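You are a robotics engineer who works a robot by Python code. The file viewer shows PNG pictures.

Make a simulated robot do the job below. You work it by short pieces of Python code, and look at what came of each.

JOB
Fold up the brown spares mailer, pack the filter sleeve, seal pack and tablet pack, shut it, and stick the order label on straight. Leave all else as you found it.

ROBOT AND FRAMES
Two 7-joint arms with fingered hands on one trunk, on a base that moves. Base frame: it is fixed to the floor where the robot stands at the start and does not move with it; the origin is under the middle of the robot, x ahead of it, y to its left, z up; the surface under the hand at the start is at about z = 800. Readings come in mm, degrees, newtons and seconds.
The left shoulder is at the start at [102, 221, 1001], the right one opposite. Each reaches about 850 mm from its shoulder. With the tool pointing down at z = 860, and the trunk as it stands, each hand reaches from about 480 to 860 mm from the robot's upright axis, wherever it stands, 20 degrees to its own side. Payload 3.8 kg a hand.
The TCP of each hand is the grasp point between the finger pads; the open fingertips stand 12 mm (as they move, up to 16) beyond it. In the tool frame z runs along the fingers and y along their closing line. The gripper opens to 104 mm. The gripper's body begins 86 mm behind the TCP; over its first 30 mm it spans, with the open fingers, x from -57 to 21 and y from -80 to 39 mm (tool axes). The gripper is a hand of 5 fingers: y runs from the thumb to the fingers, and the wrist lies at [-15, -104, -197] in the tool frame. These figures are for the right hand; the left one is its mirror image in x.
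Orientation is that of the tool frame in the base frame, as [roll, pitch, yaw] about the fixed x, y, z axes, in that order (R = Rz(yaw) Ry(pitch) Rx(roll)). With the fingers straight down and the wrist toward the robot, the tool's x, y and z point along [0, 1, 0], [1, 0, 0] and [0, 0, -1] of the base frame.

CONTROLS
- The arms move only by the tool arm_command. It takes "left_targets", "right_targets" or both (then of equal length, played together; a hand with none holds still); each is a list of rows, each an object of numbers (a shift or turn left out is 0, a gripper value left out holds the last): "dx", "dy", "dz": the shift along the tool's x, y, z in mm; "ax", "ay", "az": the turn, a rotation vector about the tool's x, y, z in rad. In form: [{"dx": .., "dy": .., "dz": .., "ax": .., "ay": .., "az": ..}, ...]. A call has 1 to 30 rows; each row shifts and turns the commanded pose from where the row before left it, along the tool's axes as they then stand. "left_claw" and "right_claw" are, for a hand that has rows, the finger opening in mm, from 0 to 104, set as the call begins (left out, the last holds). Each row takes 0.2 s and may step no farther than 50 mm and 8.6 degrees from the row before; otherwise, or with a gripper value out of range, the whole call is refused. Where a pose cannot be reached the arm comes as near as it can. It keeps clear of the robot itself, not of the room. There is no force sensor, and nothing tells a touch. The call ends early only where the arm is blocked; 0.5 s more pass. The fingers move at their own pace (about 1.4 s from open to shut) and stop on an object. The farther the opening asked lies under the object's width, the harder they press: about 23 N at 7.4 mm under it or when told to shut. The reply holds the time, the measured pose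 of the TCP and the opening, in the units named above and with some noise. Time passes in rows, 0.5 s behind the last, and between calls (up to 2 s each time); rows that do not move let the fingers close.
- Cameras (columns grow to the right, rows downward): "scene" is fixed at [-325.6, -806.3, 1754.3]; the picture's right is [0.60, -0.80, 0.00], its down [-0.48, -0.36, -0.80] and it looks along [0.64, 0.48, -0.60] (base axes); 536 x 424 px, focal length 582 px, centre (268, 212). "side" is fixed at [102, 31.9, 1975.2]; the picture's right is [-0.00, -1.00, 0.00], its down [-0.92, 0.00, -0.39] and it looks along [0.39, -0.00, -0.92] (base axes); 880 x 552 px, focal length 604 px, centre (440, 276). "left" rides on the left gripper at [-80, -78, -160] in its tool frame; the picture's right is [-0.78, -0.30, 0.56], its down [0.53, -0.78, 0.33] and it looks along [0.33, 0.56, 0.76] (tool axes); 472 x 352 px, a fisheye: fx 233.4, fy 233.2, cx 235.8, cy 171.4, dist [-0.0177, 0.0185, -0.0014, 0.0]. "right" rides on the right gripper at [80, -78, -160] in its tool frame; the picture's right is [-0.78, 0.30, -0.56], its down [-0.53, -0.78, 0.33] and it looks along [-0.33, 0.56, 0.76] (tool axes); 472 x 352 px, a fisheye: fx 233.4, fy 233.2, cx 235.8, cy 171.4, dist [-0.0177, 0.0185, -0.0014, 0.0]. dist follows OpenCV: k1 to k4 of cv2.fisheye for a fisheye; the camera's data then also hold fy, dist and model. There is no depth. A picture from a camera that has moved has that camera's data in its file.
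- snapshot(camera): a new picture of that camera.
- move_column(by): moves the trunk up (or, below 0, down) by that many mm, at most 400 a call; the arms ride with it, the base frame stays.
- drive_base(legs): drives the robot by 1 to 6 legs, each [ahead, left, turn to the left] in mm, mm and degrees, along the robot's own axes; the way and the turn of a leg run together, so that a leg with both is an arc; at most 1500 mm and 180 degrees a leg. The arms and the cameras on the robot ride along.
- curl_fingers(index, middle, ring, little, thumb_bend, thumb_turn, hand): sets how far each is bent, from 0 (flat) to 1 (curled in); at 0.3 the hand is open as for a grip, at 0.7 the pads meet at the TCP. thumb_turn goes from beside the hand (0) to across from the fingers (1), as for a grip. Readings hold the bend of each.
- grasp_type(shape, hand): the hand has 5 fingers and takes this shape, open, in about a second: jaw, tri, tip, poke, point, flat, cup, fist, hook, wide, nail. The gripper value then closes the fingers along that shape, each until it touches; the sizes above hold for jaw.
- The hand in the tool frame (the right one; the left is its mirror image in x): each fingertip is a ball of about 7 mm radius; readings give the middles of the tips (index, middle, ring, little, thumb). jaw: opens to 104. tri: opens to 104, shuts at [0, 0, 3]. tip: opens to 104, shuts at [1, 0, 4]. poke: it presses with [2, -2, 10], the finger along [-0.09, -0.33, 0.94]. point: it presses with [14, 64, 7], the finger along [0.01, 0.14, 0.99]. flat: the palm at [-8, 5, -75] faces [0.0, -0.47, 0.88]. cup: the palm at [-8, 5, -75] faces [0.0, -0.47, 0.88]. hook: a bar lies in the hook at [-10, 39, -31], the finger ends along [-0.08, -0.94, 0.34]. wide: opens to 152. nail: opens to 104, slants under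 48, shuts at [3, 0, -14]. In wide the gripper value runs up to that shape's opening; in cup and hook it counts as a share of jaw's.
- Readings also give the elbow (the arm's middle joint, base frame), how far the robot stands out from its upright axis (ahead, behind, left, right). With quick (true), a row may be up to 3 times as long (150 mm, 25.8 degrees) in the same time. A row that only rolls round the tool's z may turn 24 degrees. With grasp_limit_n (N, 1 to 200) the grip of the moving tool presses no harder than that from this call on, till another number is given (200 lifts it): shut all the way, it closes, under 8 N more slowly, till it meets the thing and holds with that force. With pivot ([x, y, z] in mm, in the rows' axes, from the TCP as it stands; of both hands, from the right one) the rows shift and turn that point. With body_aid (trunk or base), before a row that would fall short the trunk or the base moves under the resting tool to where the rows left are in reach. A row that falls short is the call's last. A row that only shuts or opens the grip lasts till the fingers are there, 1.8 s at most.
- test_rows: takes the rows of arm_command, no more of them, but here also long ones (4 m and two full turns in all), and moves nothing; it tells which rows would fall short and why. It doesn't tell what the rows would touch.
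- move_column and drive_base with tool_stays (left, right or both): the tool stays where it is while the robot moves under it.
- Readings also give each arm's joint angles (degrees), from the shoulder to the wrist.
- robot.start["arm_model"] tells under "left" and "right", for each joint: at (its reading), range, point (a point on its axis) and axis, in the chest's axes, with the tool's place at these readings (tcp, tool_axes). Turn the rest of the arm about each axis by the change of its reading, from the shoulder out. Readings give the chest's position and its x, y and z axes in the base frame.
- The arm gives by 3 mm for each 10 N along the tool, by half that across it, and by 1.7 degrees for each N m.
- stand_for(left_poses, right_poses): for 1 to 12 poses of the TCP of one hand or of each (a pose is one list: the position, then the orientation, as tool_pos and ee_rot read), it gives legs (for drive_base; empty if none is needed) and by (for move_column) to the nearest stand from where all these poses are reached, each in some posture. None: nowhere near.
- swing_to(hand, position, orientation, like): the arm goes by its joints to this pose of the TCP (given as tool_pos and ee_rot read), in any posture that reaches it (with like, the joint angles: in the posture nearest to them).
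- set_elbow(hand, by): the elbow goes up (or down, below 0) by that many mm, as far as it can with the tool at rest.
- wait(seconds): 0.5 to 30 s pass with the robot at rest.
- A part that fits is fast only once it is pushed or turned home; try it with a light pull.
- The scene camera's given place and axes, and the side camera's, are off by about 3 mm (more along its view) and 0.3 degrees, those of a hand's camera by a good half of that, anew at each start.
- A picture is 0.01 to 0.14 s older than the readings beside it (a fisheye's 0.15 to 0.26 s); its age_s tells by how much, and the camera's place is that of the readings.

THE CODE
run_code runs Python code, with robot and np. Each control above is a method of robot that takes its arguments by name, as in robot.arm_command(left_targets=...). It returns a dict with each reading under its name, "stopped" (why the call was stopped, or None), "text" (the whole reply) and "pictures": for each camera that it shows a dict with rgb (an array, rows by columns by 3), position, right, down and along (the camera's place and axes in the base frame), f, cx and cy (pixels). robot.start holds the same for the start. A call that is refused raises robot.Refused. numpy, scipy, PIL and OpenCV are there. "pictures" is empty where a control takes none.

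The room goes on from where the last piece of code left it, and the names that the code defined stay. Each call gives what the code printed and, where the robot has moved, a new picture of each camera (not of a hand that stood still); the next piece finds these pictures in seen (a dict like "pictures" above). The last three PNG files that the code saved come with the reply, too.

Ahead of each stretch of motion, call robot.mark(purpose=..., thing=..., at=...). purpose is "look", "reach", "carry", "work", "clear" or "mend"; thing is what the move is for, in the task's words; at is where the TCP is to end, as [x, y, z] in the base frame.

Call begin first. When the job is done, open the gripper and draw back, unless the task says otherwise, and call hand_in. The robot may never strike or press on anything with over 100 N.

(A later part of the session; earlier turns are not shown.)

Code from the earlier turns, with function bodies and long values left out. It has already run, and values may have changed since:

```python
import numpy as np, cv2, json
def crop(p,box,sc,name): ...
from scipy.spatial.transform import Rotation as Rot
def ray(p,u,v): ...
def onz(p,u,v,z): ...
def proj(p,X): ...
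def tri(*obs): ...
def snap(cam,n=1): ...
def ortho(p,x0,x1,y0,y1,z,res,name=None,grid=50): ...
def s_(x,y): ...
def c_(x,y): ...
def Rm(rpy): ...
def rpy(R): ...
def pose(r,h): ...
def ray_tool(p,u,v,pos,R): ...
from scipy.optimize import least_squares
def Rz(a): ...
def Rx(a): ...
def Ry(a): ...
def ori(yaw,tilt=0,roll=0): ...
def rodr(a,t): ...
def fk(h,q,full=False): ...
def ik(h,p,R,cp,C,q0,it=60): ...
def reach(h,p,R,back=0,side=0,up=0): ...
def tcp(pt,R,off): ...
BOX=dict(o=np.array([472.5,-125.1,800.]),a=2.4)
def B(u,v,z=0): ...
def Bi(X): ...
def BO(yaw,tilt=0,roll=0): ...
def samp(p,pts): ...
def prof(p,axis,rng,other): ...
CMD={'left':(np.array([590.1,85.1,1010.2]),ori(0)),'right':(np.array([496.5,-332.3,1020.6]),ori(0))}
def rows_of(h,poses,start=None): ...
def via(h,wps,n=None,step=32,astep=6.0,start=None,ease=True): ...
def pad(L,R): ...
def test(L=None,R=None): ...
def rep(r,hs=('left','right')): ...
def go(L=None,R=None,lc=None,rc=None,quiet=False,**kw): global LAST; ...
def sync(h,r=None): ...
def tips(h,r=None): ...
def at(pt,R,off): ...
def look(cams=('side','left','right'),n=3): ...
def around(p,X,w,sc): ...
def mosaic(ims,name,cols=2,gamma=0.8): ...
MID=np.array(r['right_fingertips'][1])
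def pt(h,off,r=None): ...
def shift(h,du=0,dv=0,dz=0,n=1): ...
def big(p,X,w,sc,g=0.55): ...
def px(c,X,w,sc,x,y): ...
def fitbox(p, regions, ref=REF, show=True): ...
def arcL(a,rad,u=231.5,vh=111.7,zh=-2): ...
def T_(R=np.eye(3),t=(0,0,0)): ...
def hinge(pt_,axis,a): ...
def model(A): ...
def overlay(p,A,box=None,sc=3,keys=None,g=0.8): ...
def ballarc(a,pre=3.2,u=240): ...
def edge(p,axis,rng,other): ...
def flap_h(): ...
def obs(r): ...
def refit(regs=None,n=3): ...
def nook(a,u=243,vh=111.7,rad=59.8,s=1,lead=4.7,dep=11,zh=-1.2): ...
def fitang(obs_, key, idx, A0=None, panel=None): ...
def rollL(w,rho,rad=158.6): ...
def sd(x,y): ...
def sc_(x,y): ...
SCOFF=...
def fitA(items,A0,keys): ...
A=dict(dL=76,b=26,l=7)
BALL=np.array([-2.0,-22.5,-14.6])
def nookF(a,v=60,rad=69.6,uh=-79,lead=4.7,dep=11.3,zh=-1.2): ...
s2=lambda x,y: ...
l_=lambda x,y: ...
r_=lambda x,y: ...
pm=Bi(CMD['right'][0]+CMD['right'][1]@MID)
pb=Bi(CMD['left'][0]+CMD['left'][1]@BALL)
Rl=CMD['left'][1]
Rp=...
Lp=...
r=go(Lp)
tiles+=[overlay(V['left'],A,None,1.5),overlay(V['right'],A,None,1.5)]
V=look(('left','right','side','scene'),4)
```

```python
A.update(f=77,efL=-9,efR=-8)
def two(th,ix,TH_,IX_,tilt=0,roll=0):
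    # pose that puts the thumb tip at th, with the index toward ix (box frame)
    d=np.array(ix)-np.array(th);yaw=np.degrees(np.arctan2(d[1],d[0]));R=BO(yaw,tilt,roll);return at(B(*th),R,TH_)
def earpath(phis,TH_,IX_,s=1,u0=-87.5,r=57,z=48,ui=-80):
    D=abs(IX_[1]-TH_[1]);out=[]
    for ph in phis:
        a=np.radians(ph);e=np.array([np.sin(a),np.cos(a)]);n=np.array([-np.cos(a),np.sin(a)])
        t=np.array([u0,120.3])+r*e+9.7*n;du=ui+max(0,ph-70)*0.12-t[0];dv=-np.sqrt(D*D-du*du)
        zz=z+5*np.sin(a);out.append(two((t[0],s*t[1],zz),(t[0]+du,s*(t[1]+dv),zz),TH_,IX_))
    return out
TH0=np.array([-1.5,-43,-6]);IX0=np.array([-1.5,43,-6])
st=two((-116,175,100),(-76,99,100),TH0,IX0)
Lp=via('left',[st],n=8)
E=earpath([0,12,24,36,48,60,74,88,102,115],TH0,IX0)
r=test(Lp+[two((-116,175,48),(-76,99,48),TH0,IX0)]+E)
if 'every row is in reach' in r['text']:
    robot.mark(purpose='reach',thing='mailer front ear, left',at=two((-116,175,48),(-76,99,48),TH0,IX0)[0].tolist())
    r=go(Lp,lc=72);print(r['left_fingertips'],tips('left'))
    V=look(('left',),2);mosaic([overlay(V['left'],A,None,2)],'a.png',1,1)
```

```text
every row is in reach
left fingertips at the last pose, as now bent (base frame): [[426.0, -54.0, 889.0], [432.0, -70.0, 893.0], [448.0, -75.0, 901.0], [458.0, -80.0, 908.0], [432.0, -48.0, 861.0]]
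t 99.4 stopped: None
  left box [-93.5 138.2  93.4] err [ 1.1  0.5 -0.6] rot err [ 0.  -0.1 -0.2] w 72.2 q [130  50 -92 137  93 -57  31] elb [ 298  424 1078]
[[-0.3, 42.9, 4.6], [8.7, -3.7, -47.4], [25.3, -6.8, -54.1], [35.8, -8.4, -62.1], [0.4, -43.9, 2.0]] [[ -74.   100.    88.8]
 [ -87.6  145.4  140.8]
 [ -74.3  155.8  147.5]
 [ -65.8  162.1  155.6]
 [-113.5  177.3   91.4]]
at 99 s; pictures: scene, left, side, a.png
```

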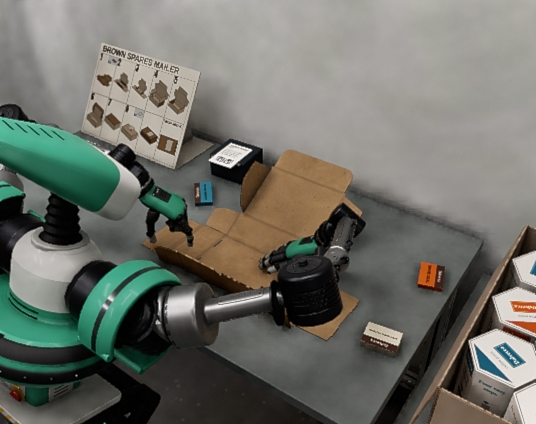

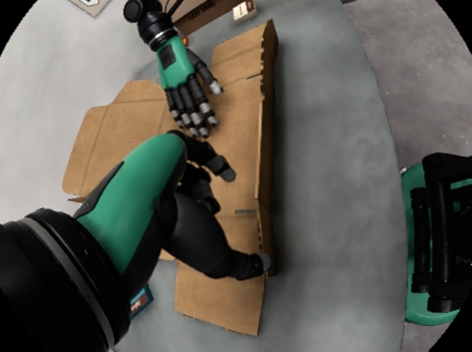

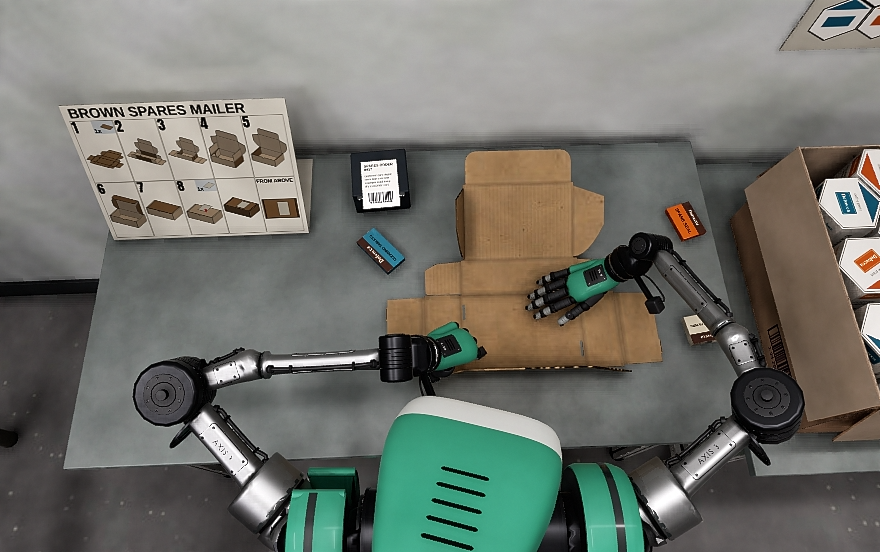

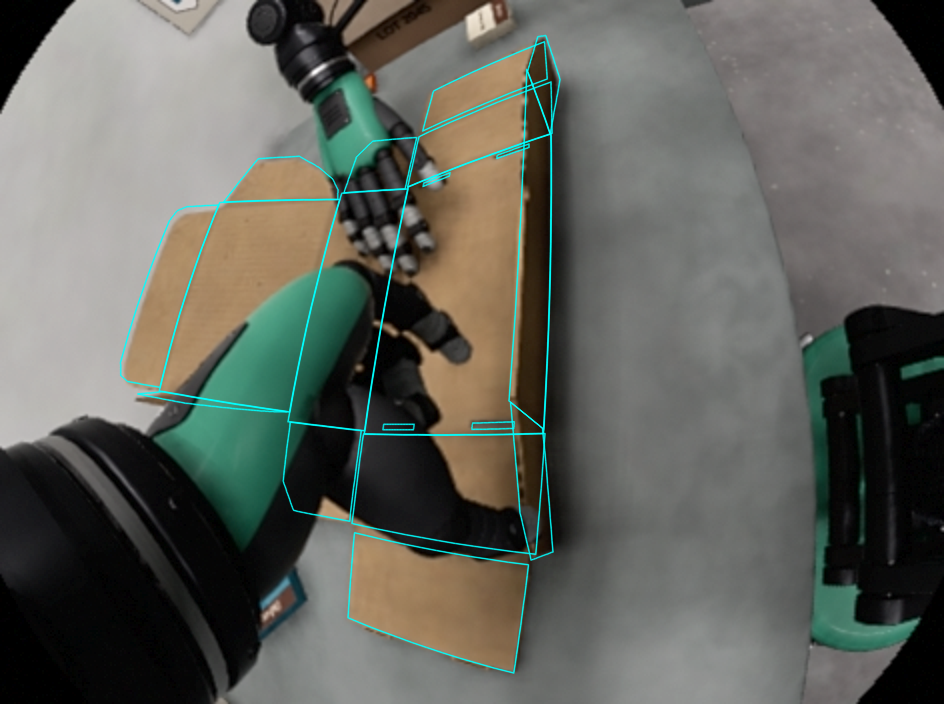

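```python
TH0=np.array(r['left_fingertips'][4]);IX0=np.array(r['left_fingertips'][0])
Lp=via('left',[two((-122,175,80),(-78,100,80),TH0,IX0),two((-118,175,47),(-78,98,47),TH0,IX0)],n=4)
E=earpath([-6,3,12,22,32,42,52,62,73,84,95,106,116],TH0,IX0,z=47)
robot.mark(purpose='work',thing='mailer front ear, left (fold in)',at=E[-1][0].tolist())
r=go(Lp+E[:7]);print(tips('left')[[0,4]],r['left_fingertips'][4])
V=look(('left','right'),1);A_=dict(A,f=80,efL=52);tiles=[overlay(V['left'],A_,None,1.5),overlay(V['right'],A_,None,1.5)]
mosaic(tiles,'a.png',2,1)
```

```text
Traceback (most recent call last):
  File "code56", line 6, in <module>
    r=go(Lp+E[:7]);print(tips('left')[[0,4]],r['left_fingertips'][4])
  File "code8", line 46, in go
    r=robot.arm_command(**k);LAST=r
Refused: row 5 steps farther than a row can; nothing moved
at 99 s; pictures: scene, side
```

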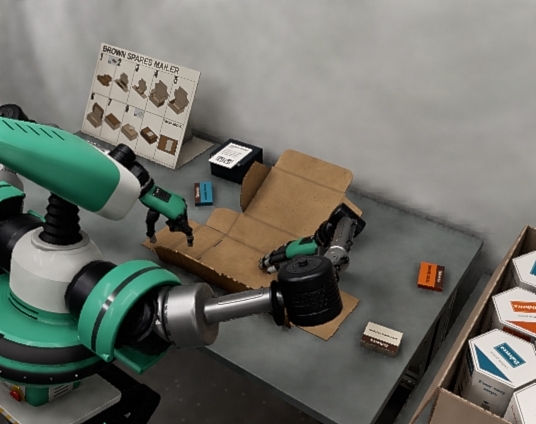

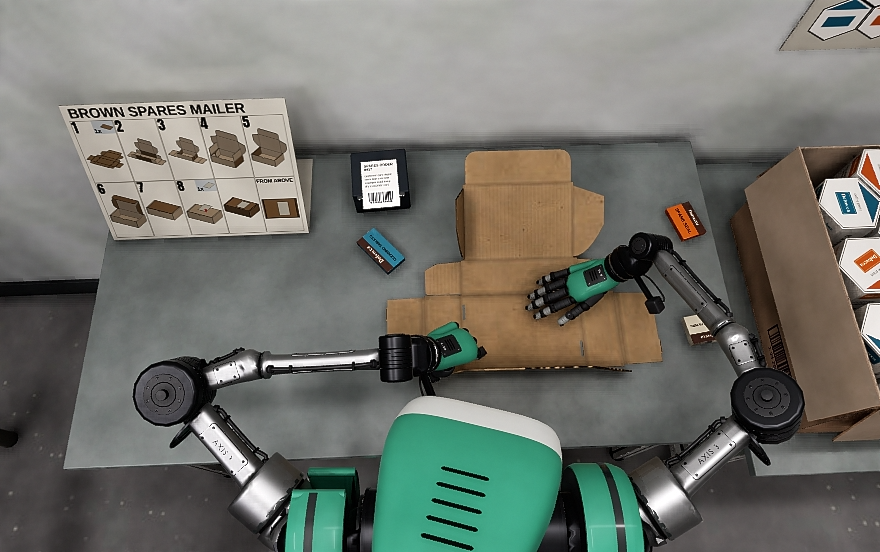

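```python
def lerp(a,b,t): return (a[0]+(b[0]-a[0])*t,a[1]@Rot.from_rotvec(Rot.from_matrix(a[1].T@b[1]).as_rotvec()*t).as_matrix())
def pad(L,R):
    if L and R:
        n=max(len(L),len(R));L=L+[L[-1]]*(n-len(L));R=R+[R[-1]]*(n-len(R))
    seqs={h:s for h,s in (('left',L),('right',R)) if s};out={h:[] for h in seqs};prev={h:CMD[h] for h in seqs}
    for i in range(len(L or R)):
        k=max(int(np.ceil(max(np.linalg.norm(s[i][0]-prev[h][0])/47,np.degrees(Rot.from_matrix(prev[h][1].T@s[i][1]).magnitude())/8.3,1e-6))) for h,s in seqs.items())
        for h,s in seqs.items():
            out[h]+=[lerp(prev[h],s[i],(j+1)/k) for j in range(k)];prev[h]=s[i]
    return out.get('left'),out.get('right')
def ok(L=None,R=None):
    L,R=pad(L,R);kw={}
    def thin(s):
        k=int(np.ceil(len(s)/30));return s[::-1][::k][::-1]
    if L: kw['left_targets']=rows_of('left',thin(L))
    if R: kw['right_targets']=rows_of('right',thin(R))
    r=robot.test_rows(**kw);good='every row is in reach' in r['text']
    if not good: print(r['text'].split('fingertips')[0])
    return good
r=go(Lp+E[:7]);print(tips('left')[[0,4]],r['left_fingertips'][4])
V=look(('left','right'),1);A_=dict(A,f=80,efL=52);tiles=[overlay(V['left'],A_,None,1.5),overlay(V['right'],A_,None,1.5)]
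mosaic(tiles,'a.png',2,1)
```

```text
t 102.3 stopped: None
  left box [-63.3 122.3  54.1] err [1.5 0.  1.2] rot err [-0.2 -0.2  0.2] w 71.9 q [116  40 -88 114 120 -64 -40] elb [ 345  386 1028]
[[-79.   83.4  50.7]
 [-47.2 163.1  52. ]] [0.4, -43.9, 2.0]
at 102 s; pictures: scene, left, side, a.png
```

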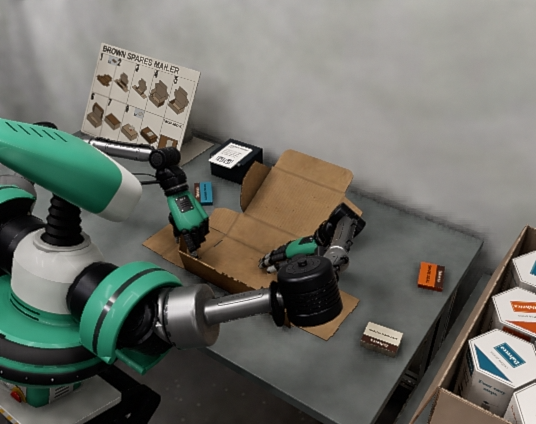

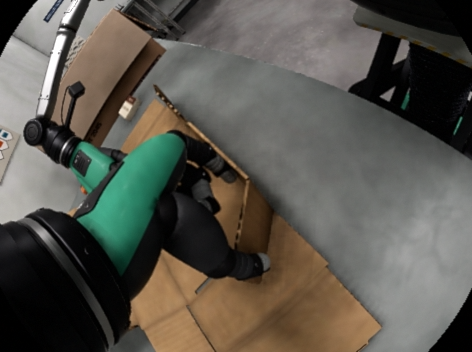

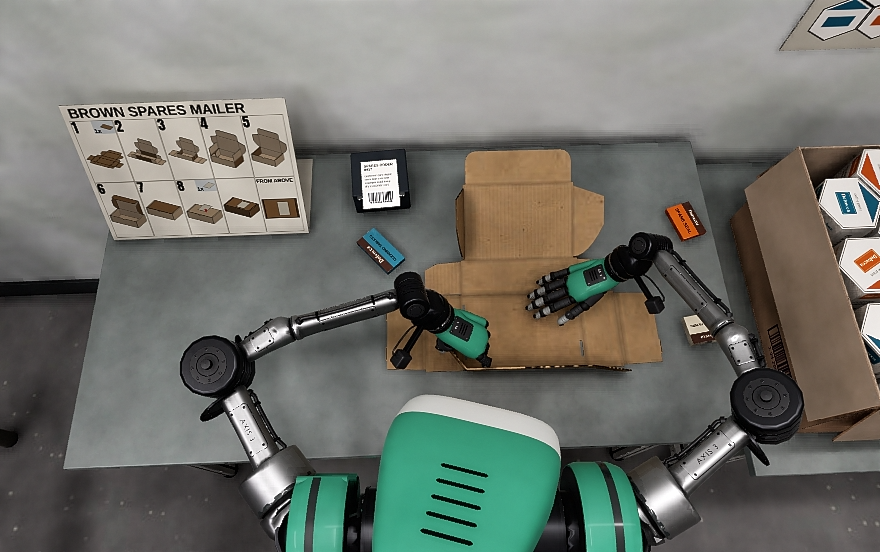

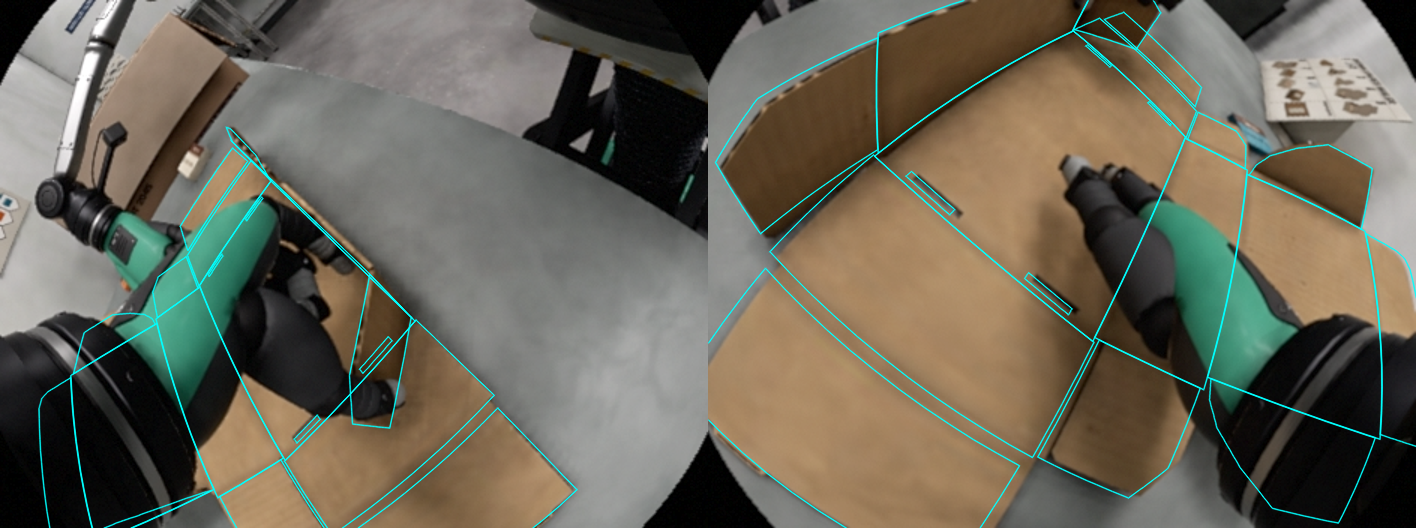

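```python
r=go(E[7:]);print(tips('left')[[0,4]])
BALL=np.array([-2.0,-23.0,-14.8]);Rl=BO(-58,-4,15)
back=earpath([100,84,70],TH0,IX0,z=50)
up=[(back[-1][0]+[0,3,22],back[-1][1]),(back[-1][0]+[5,8,48],back[-1][1])]
robot.mark(purpose='clear',thing='mailer front ear, left',at=up[-1][0].tolist())
r=go(back+up)
Lp=via('left',[at(B(50,195,85),BO(-85,-2,8),BALL),at(B(108,208,32),Rl,BALL)],n=12)
Rr=BO(85,-5)
pm=Bi(CMD['right'][0]+CMD['right'][1]@MID)
Rp=[at(B(pm[0],pm[1],8),CMD['right'][1],MID),at(B(pm[0],pm[1],22),CMD['right'][1],MID)]
Rp+=via('right',[at(B(100,40,52),BO(88,-5),MID),at(B(116,55,30),Rr,MID),at(B(120,55,8),Rr,MID),at(B(120,55,-2),Rr,MID)],n=10,start=Rp[-1])
if ok(Lp,Rp):
    robot.mark(purpose='reach',thing='mailer back ear, left (right hand pins the back wall)',at=at(B(108,205,6),Rl,BALL)[0].tolist())
    r=go(Lp,Rp,lc=30);print(tips('right'))
    r=robot.curl_fingers(index=0.92,hand='left');LAST=r;print(r['left_fingertips'],tips('left')[[0,4]])
    refit([(20,64,-126,-108),(-64,-20,-126,-108),(-70,0,265,285),(-90,-70,215,280),(-70,70,-285,-265),(70,90,-270,-210)])
    A.update(efL=76,b=0);V=look(('left','right','side'),2)
    mosaic([overlay(V['left'],A,None,1.5),overlay(V['right'],A,None,1.5)],'a.png',2,1)
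```

```text
t 104.0 stopped: None
  left box [-54.3  67.8  53.1] err [-0.5  1.9 -0.4] rot err [-0.1 -0.3  0. ] w 71.6 q [114  26 -87 102 122 -67 -47] elb [ 377  327 1024]
[[-75.5  30.1  49.3]
 [-32.5 105.9  51.2]]
t 105.8 stopped: None
  left box [-53.5 120.3 105.2] err [0.6 1.5 0.5] rot err [-0.2  0.3  0.1] w 71.6 q [118  35 -84 106 128 -74 -49] elb [ 355  366 1046]
t 108.6 stopped: None
  left box [125.8 191.4  16.2] err [ 1.2 -1.  -0.5] rot err [-0.3  0.   0.3] w 29.9 q [ 122   41 -103  104   80  -52    6] elb [ 338  389 1051]
  right box [101.6 -50.5  -9.8] err [0.7 0.4 1.6] rot err [ 1.4 -0.5 -0. ] w 95.9 q [-45 132  52  88 141 -56 -68] elb [ 299 -420 1083]
[[ 98.1  47.    9. ]
 [121.6  57.5   6.1]
 [143.3  45.8   8.9]
 [163.1  22.   23.2]
 [ 66.5  13.2  33.1]]
[[-5.0, -5.5, -31.1], [8.7, -3.7, -47.4], [25.3, -6.8, -54.1], [35.8, -8.4, -62.1], [-2.3, -23.9, -15.3]] [[112.4 189.4  45.9]
 [107.7 209.4  32.6]]
box fit [517.53, -133.36, -0.35] rms 0.89
at 110 s; pictures: scene, right, left, side, a.png
```

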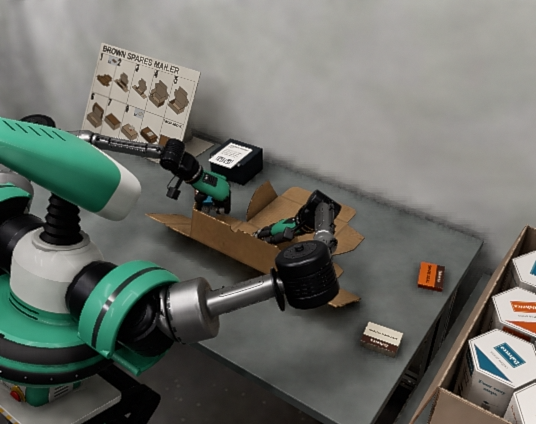

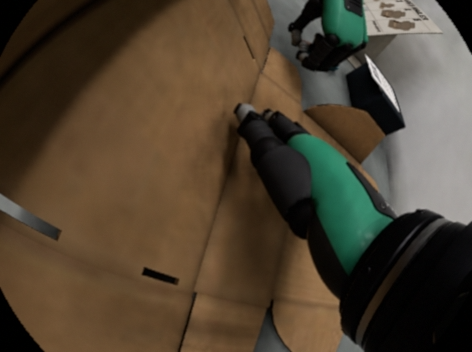

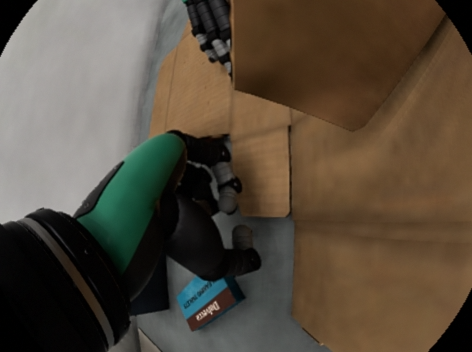

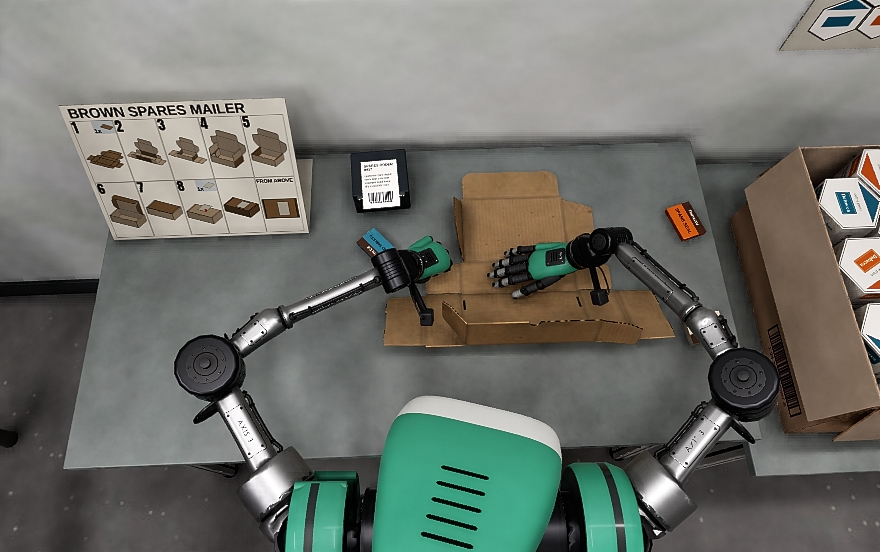

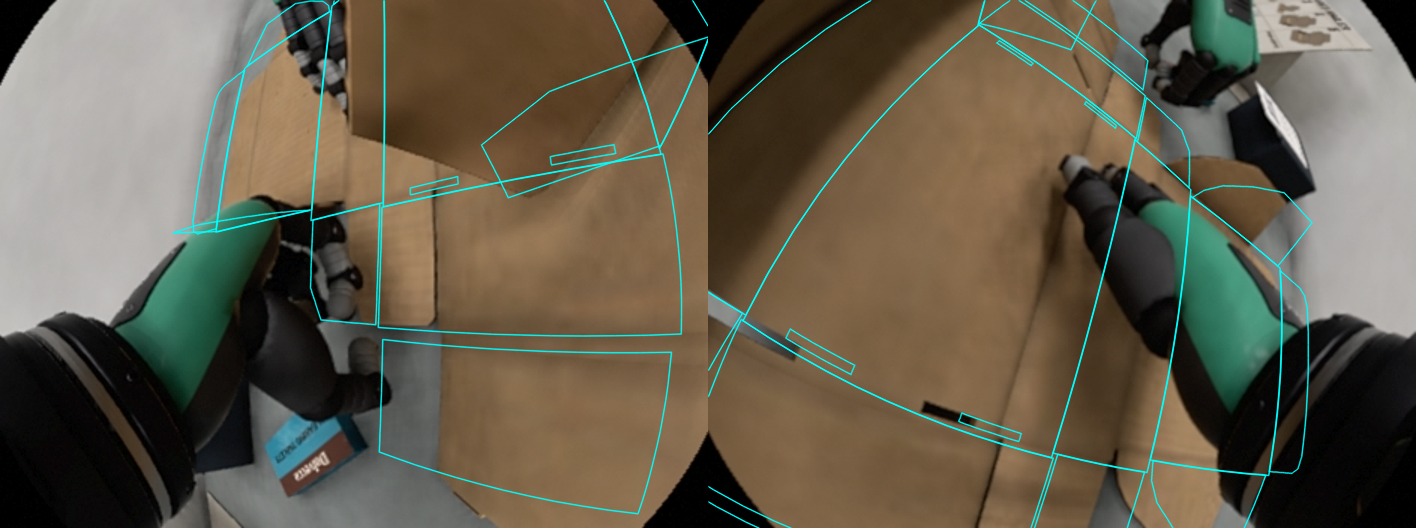

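```python
BOX['o'][:2]=[474.22,-136.03];BOX['a']=0.74
print(prof(V['left'],'v',(100,215),(88,108)),prof(V['left'],'u',(60,170),(135,160)))
print(prof(V['right'],'u',(60,170),(-110,-80)),prof(V['right'],'v',(-210,-100),(90,110)))
A.update(b=0,l=3)
mosaic([overlay(V['left'],A,(120,0,400,352),2,['b','eb','l','dL']),overlay(V['right'],A,(120,0,450,352),2,['b','eb','l','d'])],'a.png',2,1)
print(Bi(V['left']['position']))
```

```text
('dark', array([120.5, 139.5, 196.8]), 'edges', array([195.])) ('dark', array([86.8]), 'edges', array([153.8]))
('dark', array([ 87. , 160.5]), 'edges', array([], dtype=float64)) ('dark', array([-161.5, -146. , -119. ]), 'edges', array([-166.]))
[-11.9 188.6 155.8]
at 110 s; pictures: a.png
```

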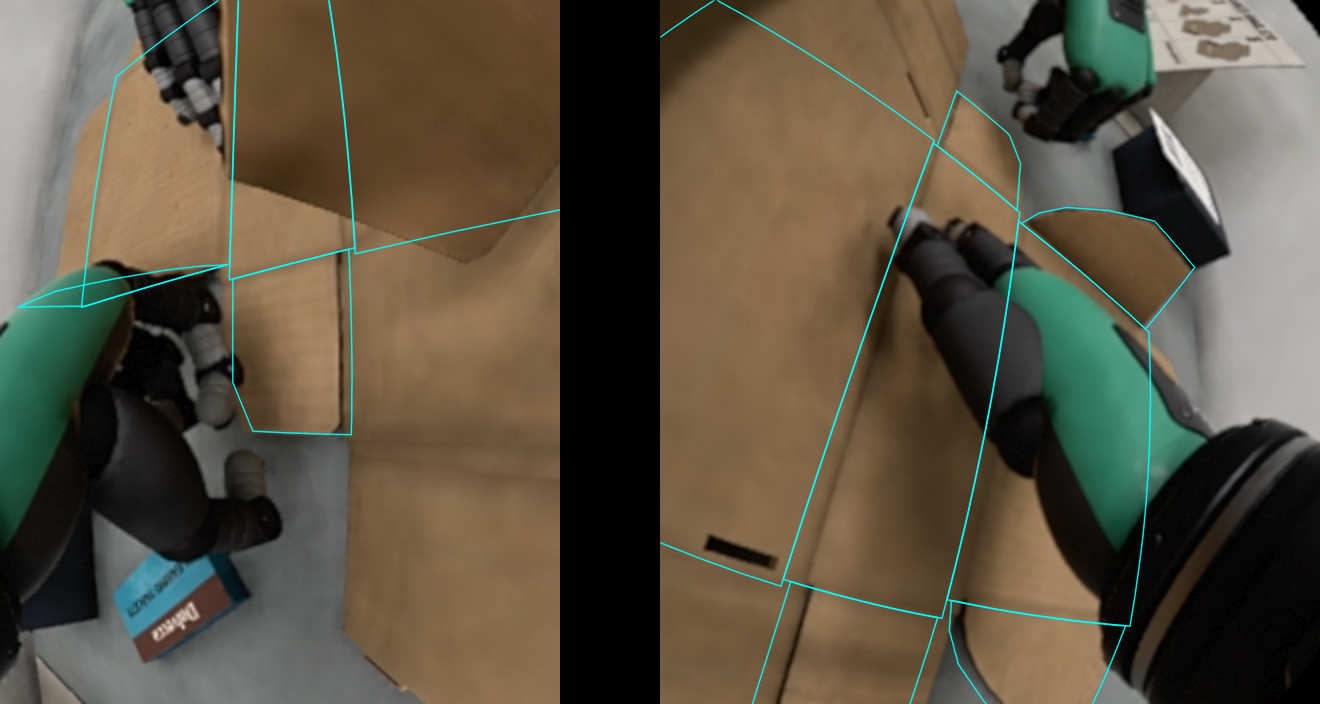

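```python
BOX['o']=B(6.5,0,0)
BALL=np.array(LAST['left_fingertips'][4]);Rl=CMD['left'][1]
def nookV(a,u,vh,rad,s=1,lead=4.7,dep=11,zh=-1.2):
    a=np.radians(a);return B(u,s*(vh+rad*np.cos(a)+np.sin(a)+lead),zh+rad*np.sin(a)-np.cos(a)+dep)
Lp=via('left',[at(B(108,207,12),Rl,BALL),at(B(108,205,5.6),Rl,BALL)],n=4)+[at(B(108,v,5.4),Rl,BALL) for v in (201,198,196,195)]
Lp+=[at(nookV(a,108,120.3,70),Rl,BALL) for a in (0,4,9,15,22,30,40,50)]
robot.mark(purpose='work',thing='mailer back ear, left (fold in)',at=Lp[-1][0].tolist())
r=go(Lp,shift('right',0,0,-3,2));print(tips('left')[4],r['left_fingertips'][4])
V=look(('left','right'),1);A_=dict(A,ebL=50)
mosaic([overlay(V['left'],A_,(120,0,400,352),2,['b','eb','l','dL']),overlay(V['right'],A_,(120,0,450,352),2,['b','eb','l','d'])],'a.png',2,1)
```

```text
t 113.6 stopped: None
  left box [124.1 155.9  47.5] err [-1.3  1.2  0.5] rot err [ 0.1 -0.  -0.1] w 15.1 q [ 123   34 -100   99   83  -56    7] elb [ 350  359 1062]
  right box [ 96.2 -48.6  -7.5] err [1.7 2.3 6.9] rot err [ 2.6 -0.8 -0. ] w 95.9 q [-45 132  52  89 142 -56 -69] elb [ 300 -424 1078]
[109.2 172.3  63.9] [0.0, -22.9, -15.3]
at 114 s; pictures: scene, left, side, a.png
```

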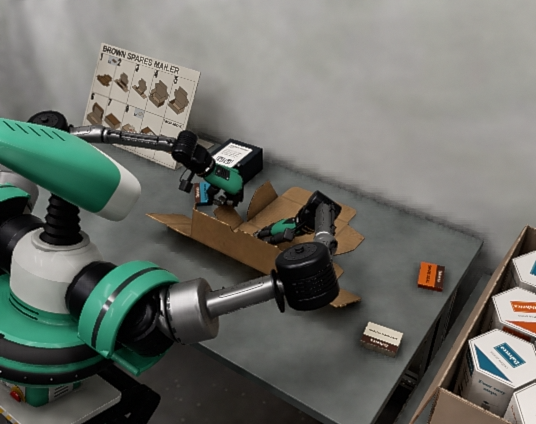

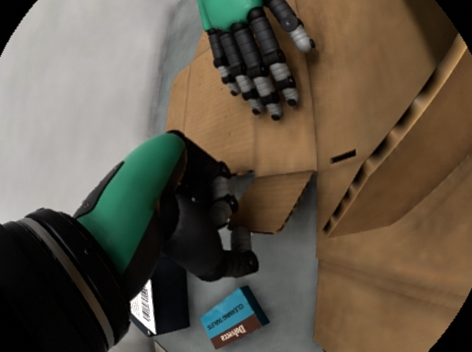

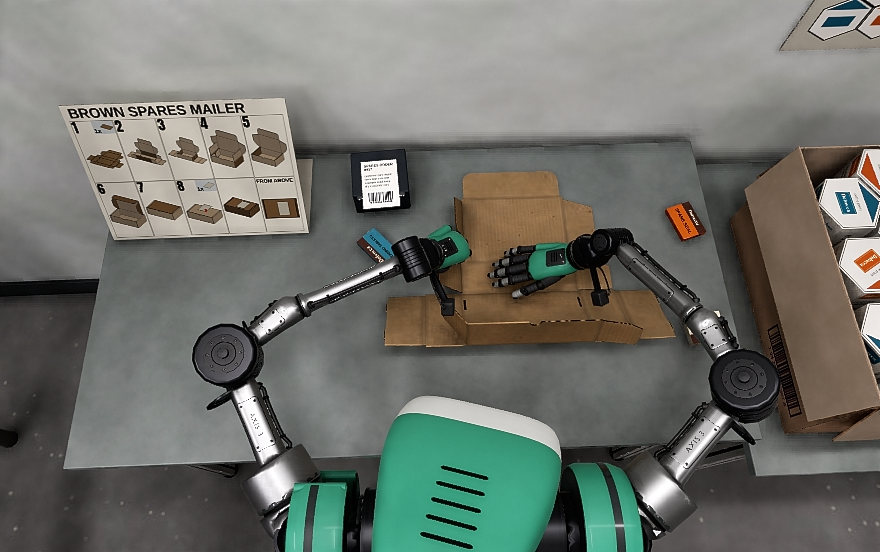

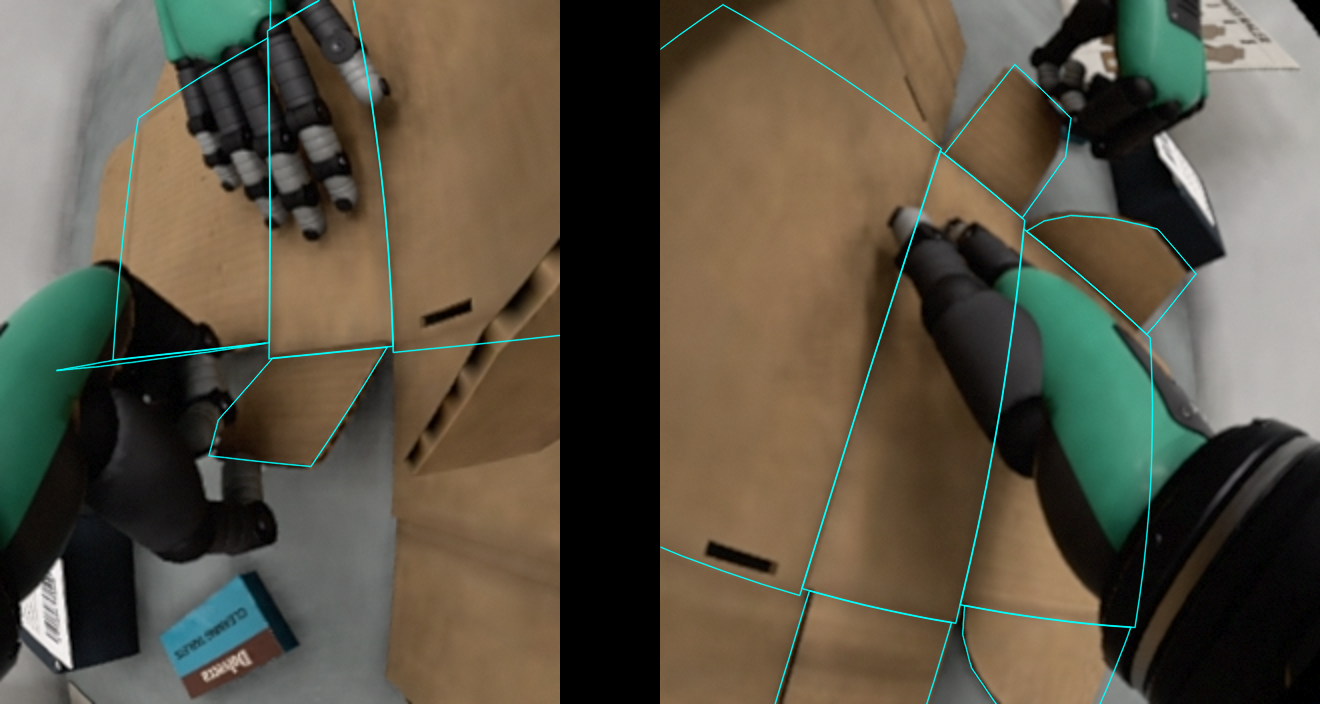

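```python
Lp=[at(nookV(a,108,120.3,rad),Rl,BALL) for a,rad in ((60,69.8),(71,69.4),(83,69),(95,68.5),(106,68),(115,67.6),(120,67.5))]
robot.mark(purpose='work',thing='mailer back ear, left (fold in)',at=Lp[-1][0].tolist())
r=go(Lp)
Lp=[at(nookV(a,108,120.3,rad),Rl,BALL) for a,rad in ((108,68),(92,69),(78,74),(68,86),(58,104))]
robot.mark(purpose='clear',thing='mailer back ear, left',at=Lp[-1][0].tolist())
pm=Bi(CMD['right'][0]+CMD['right'][1]@MID);Rr=CMD['right'][1]
Rp=[CMD['right']]*2+[at(B(pm[0]+du,pm[1],z),Rr,MID) for du,z in ((0,6),(-1,15),(-3,26),(-8,42),(-20,62))]
r=go(Lp,Rp)
refit([(20,64,-126,-108),(-64,-20,-126,-108),(-70,70,265,285),(-90,-70,215,280),(-70,70,-285,-265),(70,90,210,270)])
A.update(b=26,l=7,ebL=76);V=look(('left','right','side','scene'),2)
mosaic([overlay(V['left'],A,None,1.5),overlay(V['right'],A,None,1.5),overlay(V['side'],A,(360,130,680,420),2),overlay(V['scene'],A,(120,120,380,350),2.5)],'a.png',2,1)
```

```text
t 115.9 stopped: None
  left box [125.3  78.5  52.9] err [-0.1  2.5 -0. ] rot err [-0.1  0.   0. ] w 14.9 q [123  20 -99  90  82 -57  13] elb [ 375  294 1070]
t 118.4 stopped: None
  left box [125.3 164.6  81.2] err [-0.  -0.2 -0.5] rot err [-0.   0.2  0. ] w 14.9 q [126  35 -98  98  87 -58   5] elb [ 347  364 1074]
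  right box [ 76.6 -49.8  53.1] err [2.2 1.  0.5] rot err [ 0.2 -0.   0.3] w 95.9 q [-37 129  53  93 139 -62 -61] elb [ 281 -431 1100]
box fit [515.36, -150.43, 0.14] rms 0.96
at 118 s; pictures: scene, right, left, side, a.png
```

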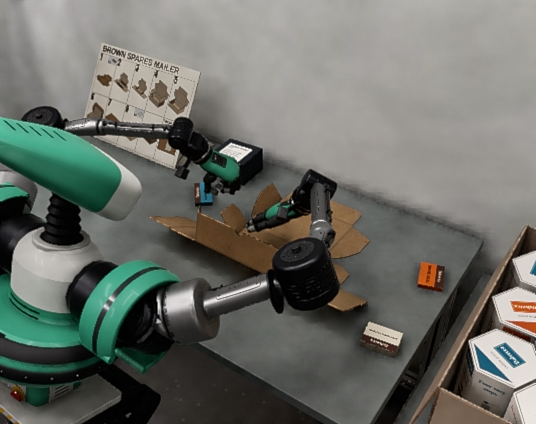

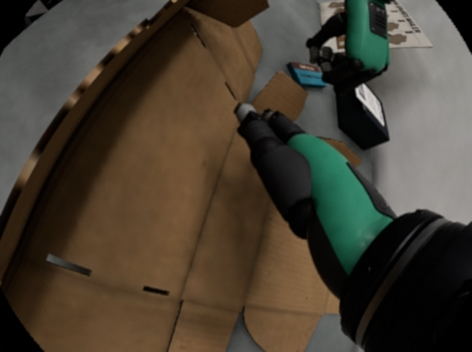

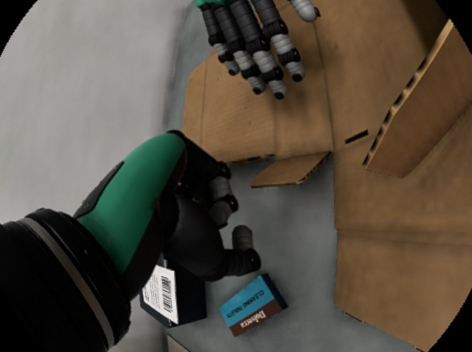

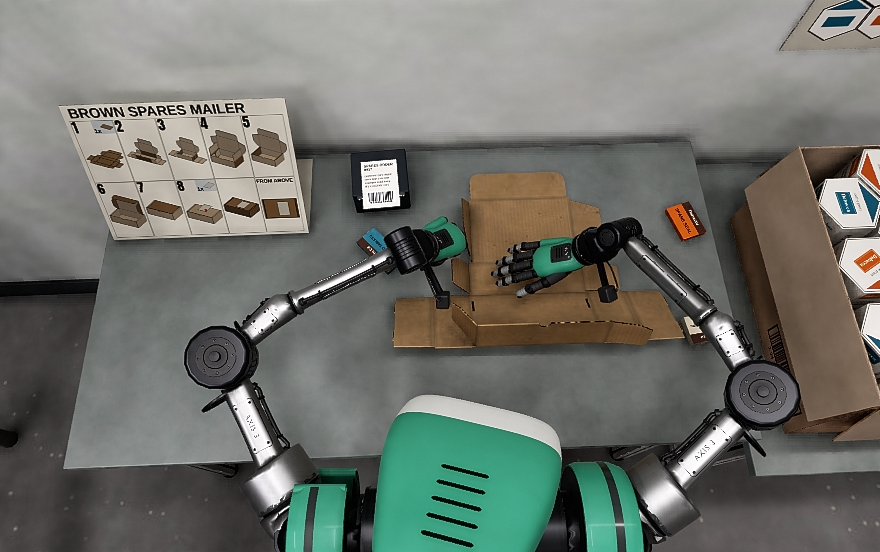

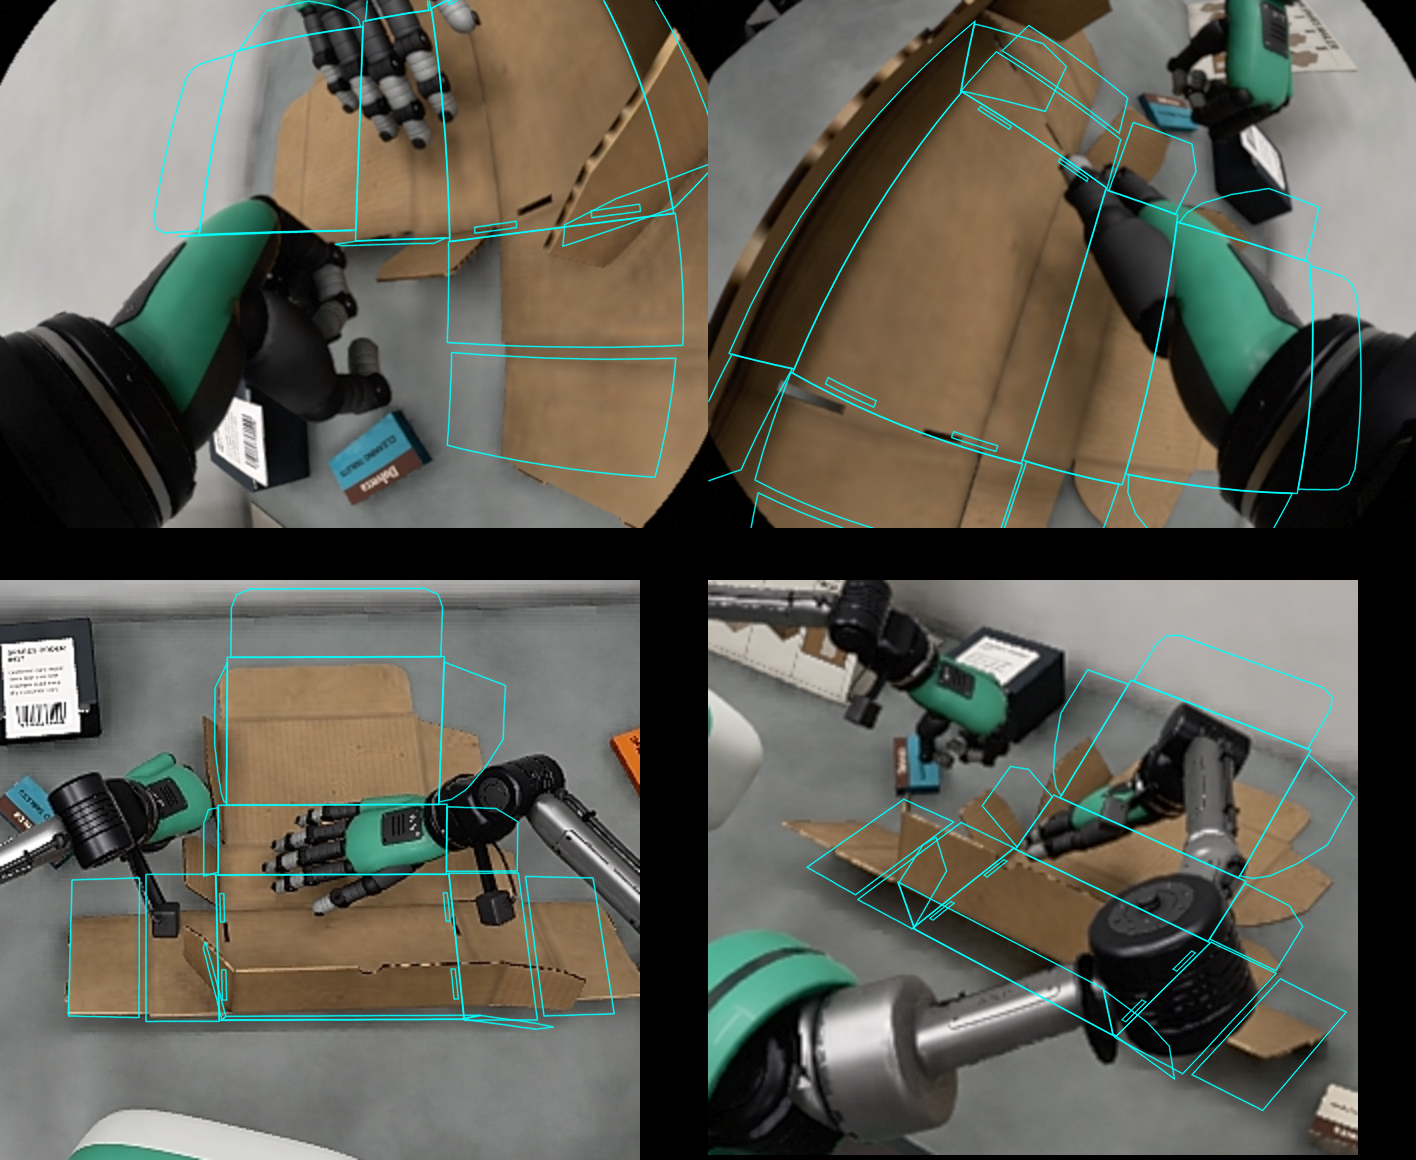

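```python
_model=model
def model(A):
    O=_model(A)
    if A.get('p'):
        M=hinge((79,0,0),(0,1,0),A['p']);O={k:(M@np.c_[P,np.ones(len(P))].T).T[:,:3] for k,P in O.items()}
    return O
def fitAll(items,A0,keys,box=True):
    o0=BOX['o'].copy();a0=BOX['a']
    def res(x):
        if box: BOX['o']=np.array([x[0],x[1],800.]);BOX['a']=x[2]
        A_=dict(A0);A_.update(dict(zip(keys,x[3:])));M=model(A_)
        return np.concatenate([proj(p,B(*M[k][i]))[0]-(SCOFF if 580<p['f']<590 else 0)-[u,v] for (p,u,v),k,i in items])
    s=least_squares(res,[o0[0],o0[1],a0]+[A0.get(k,0) for k in keys],loss='soft_l1');res(s.x)
    A_=dict(A0);A_.update({k:round(float(v),1) for k,v in zip(keys,s.x[3:])});print(BOX,A_,'res',s.fun.round(1));return A_
BOX['o'][:2]=[480,-150];BOX['a']=0
A0=dict(A,p=35,b=35,l=0,ebL=58,efL=58)
crop(V['side'],(380,160,700,360),4.5,'b.png')
mosaic([overlay(V['left'],A0,(100,0,472,352),2),overlay(V['scene'],A0,(130,150,390,330),2.9)],'a.png',2,1)
```

```text
at 118 s; pictures: b.png, a.png
```

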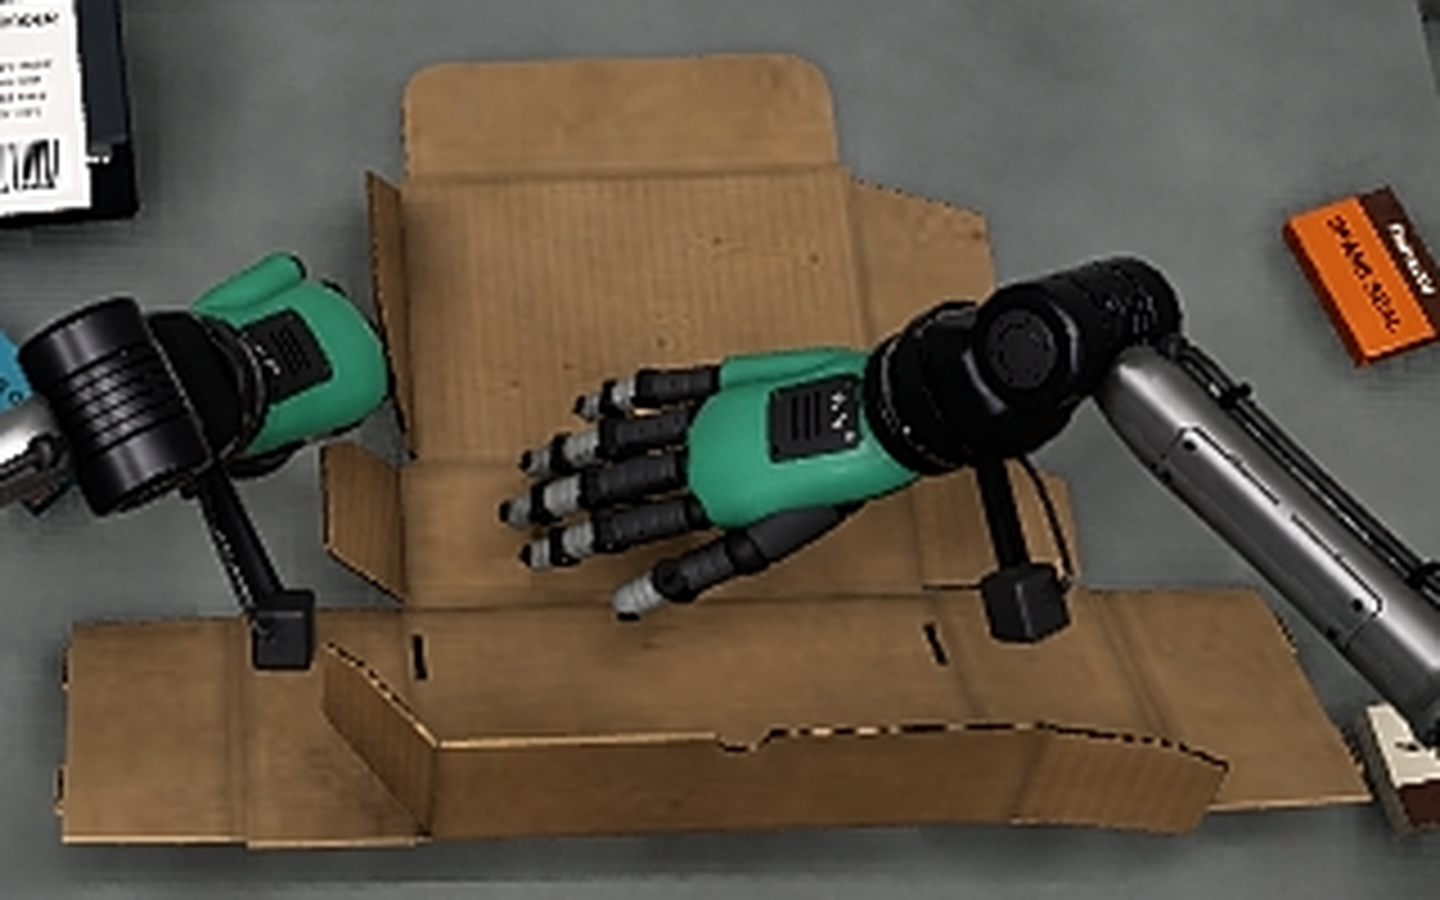

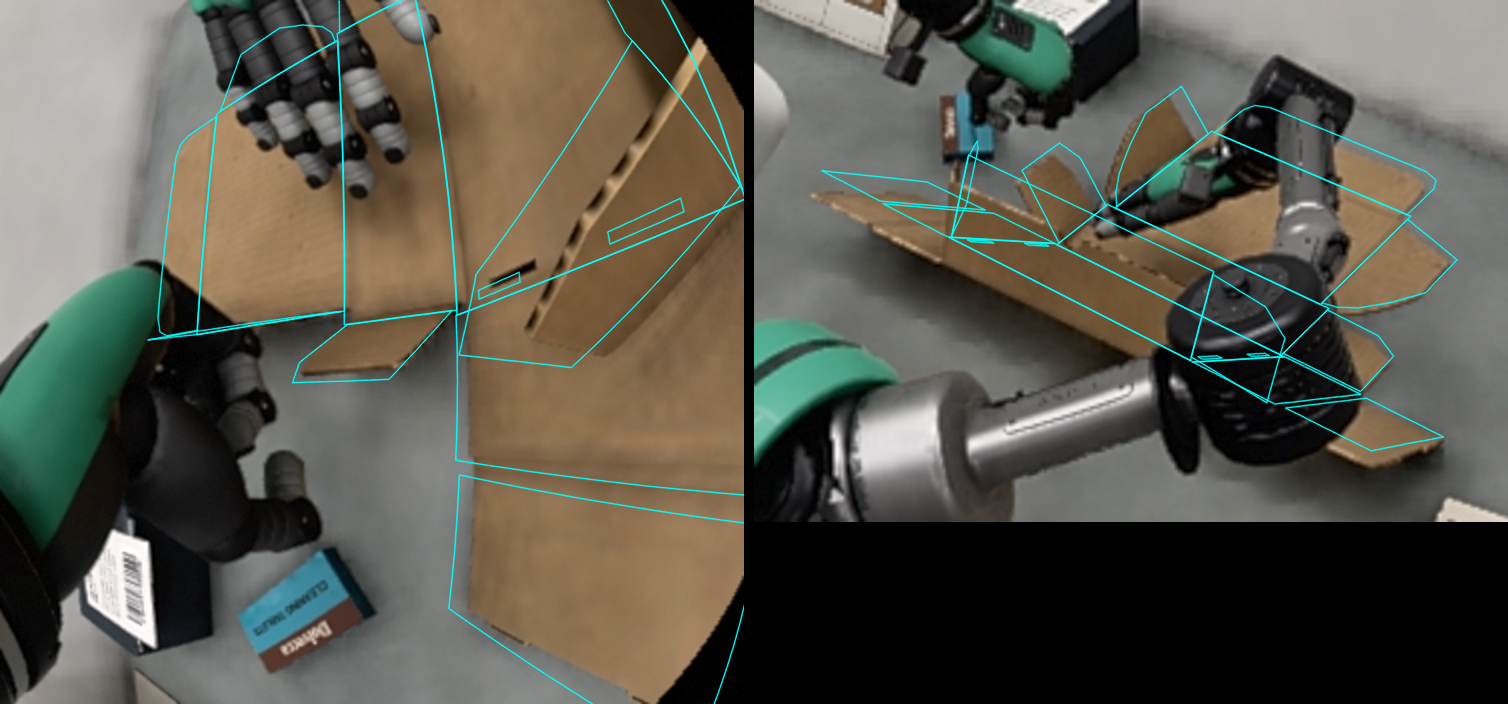

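```python
s3=lambda x,y:(V['side'],380+x/4.5,160+y/4.5);l3=lambda x,y:(V['left'],100+x/2,y/2);c3=lambda x,y:(V['scene'],130+(x-754)/2.9,150+y/2.9)
items=[(s3(75,623),'iL',2),(s3(63,840),'iL',1),(s3(1256,590),'iR',2),(s3(1372,797),'iR',1),(s3(404,606),'base',2),(s3(439,744),'f',2),(s3(1050,725),'f',1),(s3(329,644),'efL',2),(s3(1226,766),'efR',2),(s3(846,165),'l',1),(s3(402,183),'l',2),(s3(325,545),'ebL',1),(s3(322,452),'ebL',2),
(l3(472,612),'iL',2),(l3(655,703),'iL',1),(l3(530,333),'efL',2),(l3(607,354),'efL',1),(l3(303,373),'ebL',2),(l3(392,367),'ebL',1),(c3(810,195),'iL',1),(c3(1371,468),'iR',1)]
A0=dict(A0,p=30,b=30)
_m2=model
def model(A):
    if A.get('tie'): A=dict(A,b=A['p'])
    return _m2(A)
A=fitAll(items,dict(A0,tie=1),['p','f','efL','efR','ebL'])
```

```text
{'o': array([ 479.4, -155.5,  800. ]), 'a': np.float64(1.8844334099034408)} {'dL': 76, 'b': 30, 'l': 0, 'f': 73.7, 'efL': 56.1, 'efR': -7.7, 'ebL': 59.5, 'p': 30.8, 'tie': 1} res [-0.1  0.3  0.3  1.1  0.7 -0.9  0.2  1.  -0.5  0.2  0.6  0.4 -0.3  0.2 -0.1  0.6  0.5 -0.1  0.8  0.2 -0.4 -0.8  0.8  1.3  0.3 -1.9 -2.6 -3.1 45.2 11.7 -0.5
  0.9 -1.  -0.1 -1.4  1.3  4.1 -0.4  0.2  1.5  1.4  0.9]
at 118 s; pictures: none, as the robot has not moved
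```

```python
robot.mark(purpose='mend',thing='mailer base (rocked up; press it down)',at=tcp(B(30,40,7),BO(88,-15),MID).tolist())
r=robot.curl_fingers(thumb_turn=0.7,thumb_bend=0.8,hand='right');LAST=r;print(r['right_fingertips'],tips('right'))
Rr=BO(88,-15)
Rp=via('right',[at(B(48,45,52),Rr,MID),at(B(40,40,33),Rr,MID),at(B(33,40,16),Rr,MID),at(B(31,40,7.5),Rr,MID)],n=10)
Rl=BO(-45,-4,15)
Lp=via('left',[at(B(90,250,110),BO(-52,-4,15),BALL),at(B(45,292,75),Rl,BALL)],n=8)
if ok(Lp,Rp):
    r=go(Lp,Rp);print(tips('right'),r['right_fingertips'])
    A=dict(dL=76,b=26,l=7,f=75,efL=56,efR=-8,ebL=59.5)
    refit([(-70,70,265,285),(-90,-70,215,280),(-70,70,-285,-265),(70,90,210,270),(-64,64,108,126)])
    V=look(('left','right','side','scene'),2)
    mosaic([overlay(V['left'],A,None,1.5),overlay(V['right'],A,None,1.5),overlay(V['side'],A,(360,130,680,420),2),overlay(V['scene'],A,(120,120,380,350),2.5)],'a.png',2,1)
```

```text
[[12.0, 95.4, -24.9], [-11.3, 106.3, -19.2], [-33.2, 98.2, -24.7], [-55.1, 75.4, -37.4], [66.3, 30.5, -44.4]] [[ 75.5  65.9  69.8]
 [ 99.8  73.9  63.2]
 [120.8  64.   69.4]
 [140.4  40.2  84. ]
 [ 15.1   8.8  94.7]]
t 122.3 stopped: None
  left box [ 66.6 279.8  59.3] err [ 1.  -0.4  0.1] rot err [-0.1 -0.1 -0.1] w 14.9 q [ 130   56 -102  122   77  -63   23] elb [ 279  450 1059]
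  right box [ 17.4 -65.8  16.6] err [-0.1  0.9 -0.2] rot err [ 0.2  0.1 -0.2] w 79.6 q [-30 123  46 107 127 -64 -57] elb [ 246 -457 1099]
[[  9.1  33.2  16.3]
 [ 32.2  42.4   8.9]
 [ 54.4  34.1  15.3]
 [ 75.6  14.5  33.4]
 [-40.8 -44.   36. ]] [[12.0, 95.4, -24.9], [-10.7, 107.0, -20.3], [-33.2, 98.2, -24.7], [-55.1, 75.4, -37.4], [59.0, 14.0, -23.7]]
box fit [474.07, -154.76, 1.35] rms 0.64
at 122 s; pictures: scene, right, left, side, a.png
```

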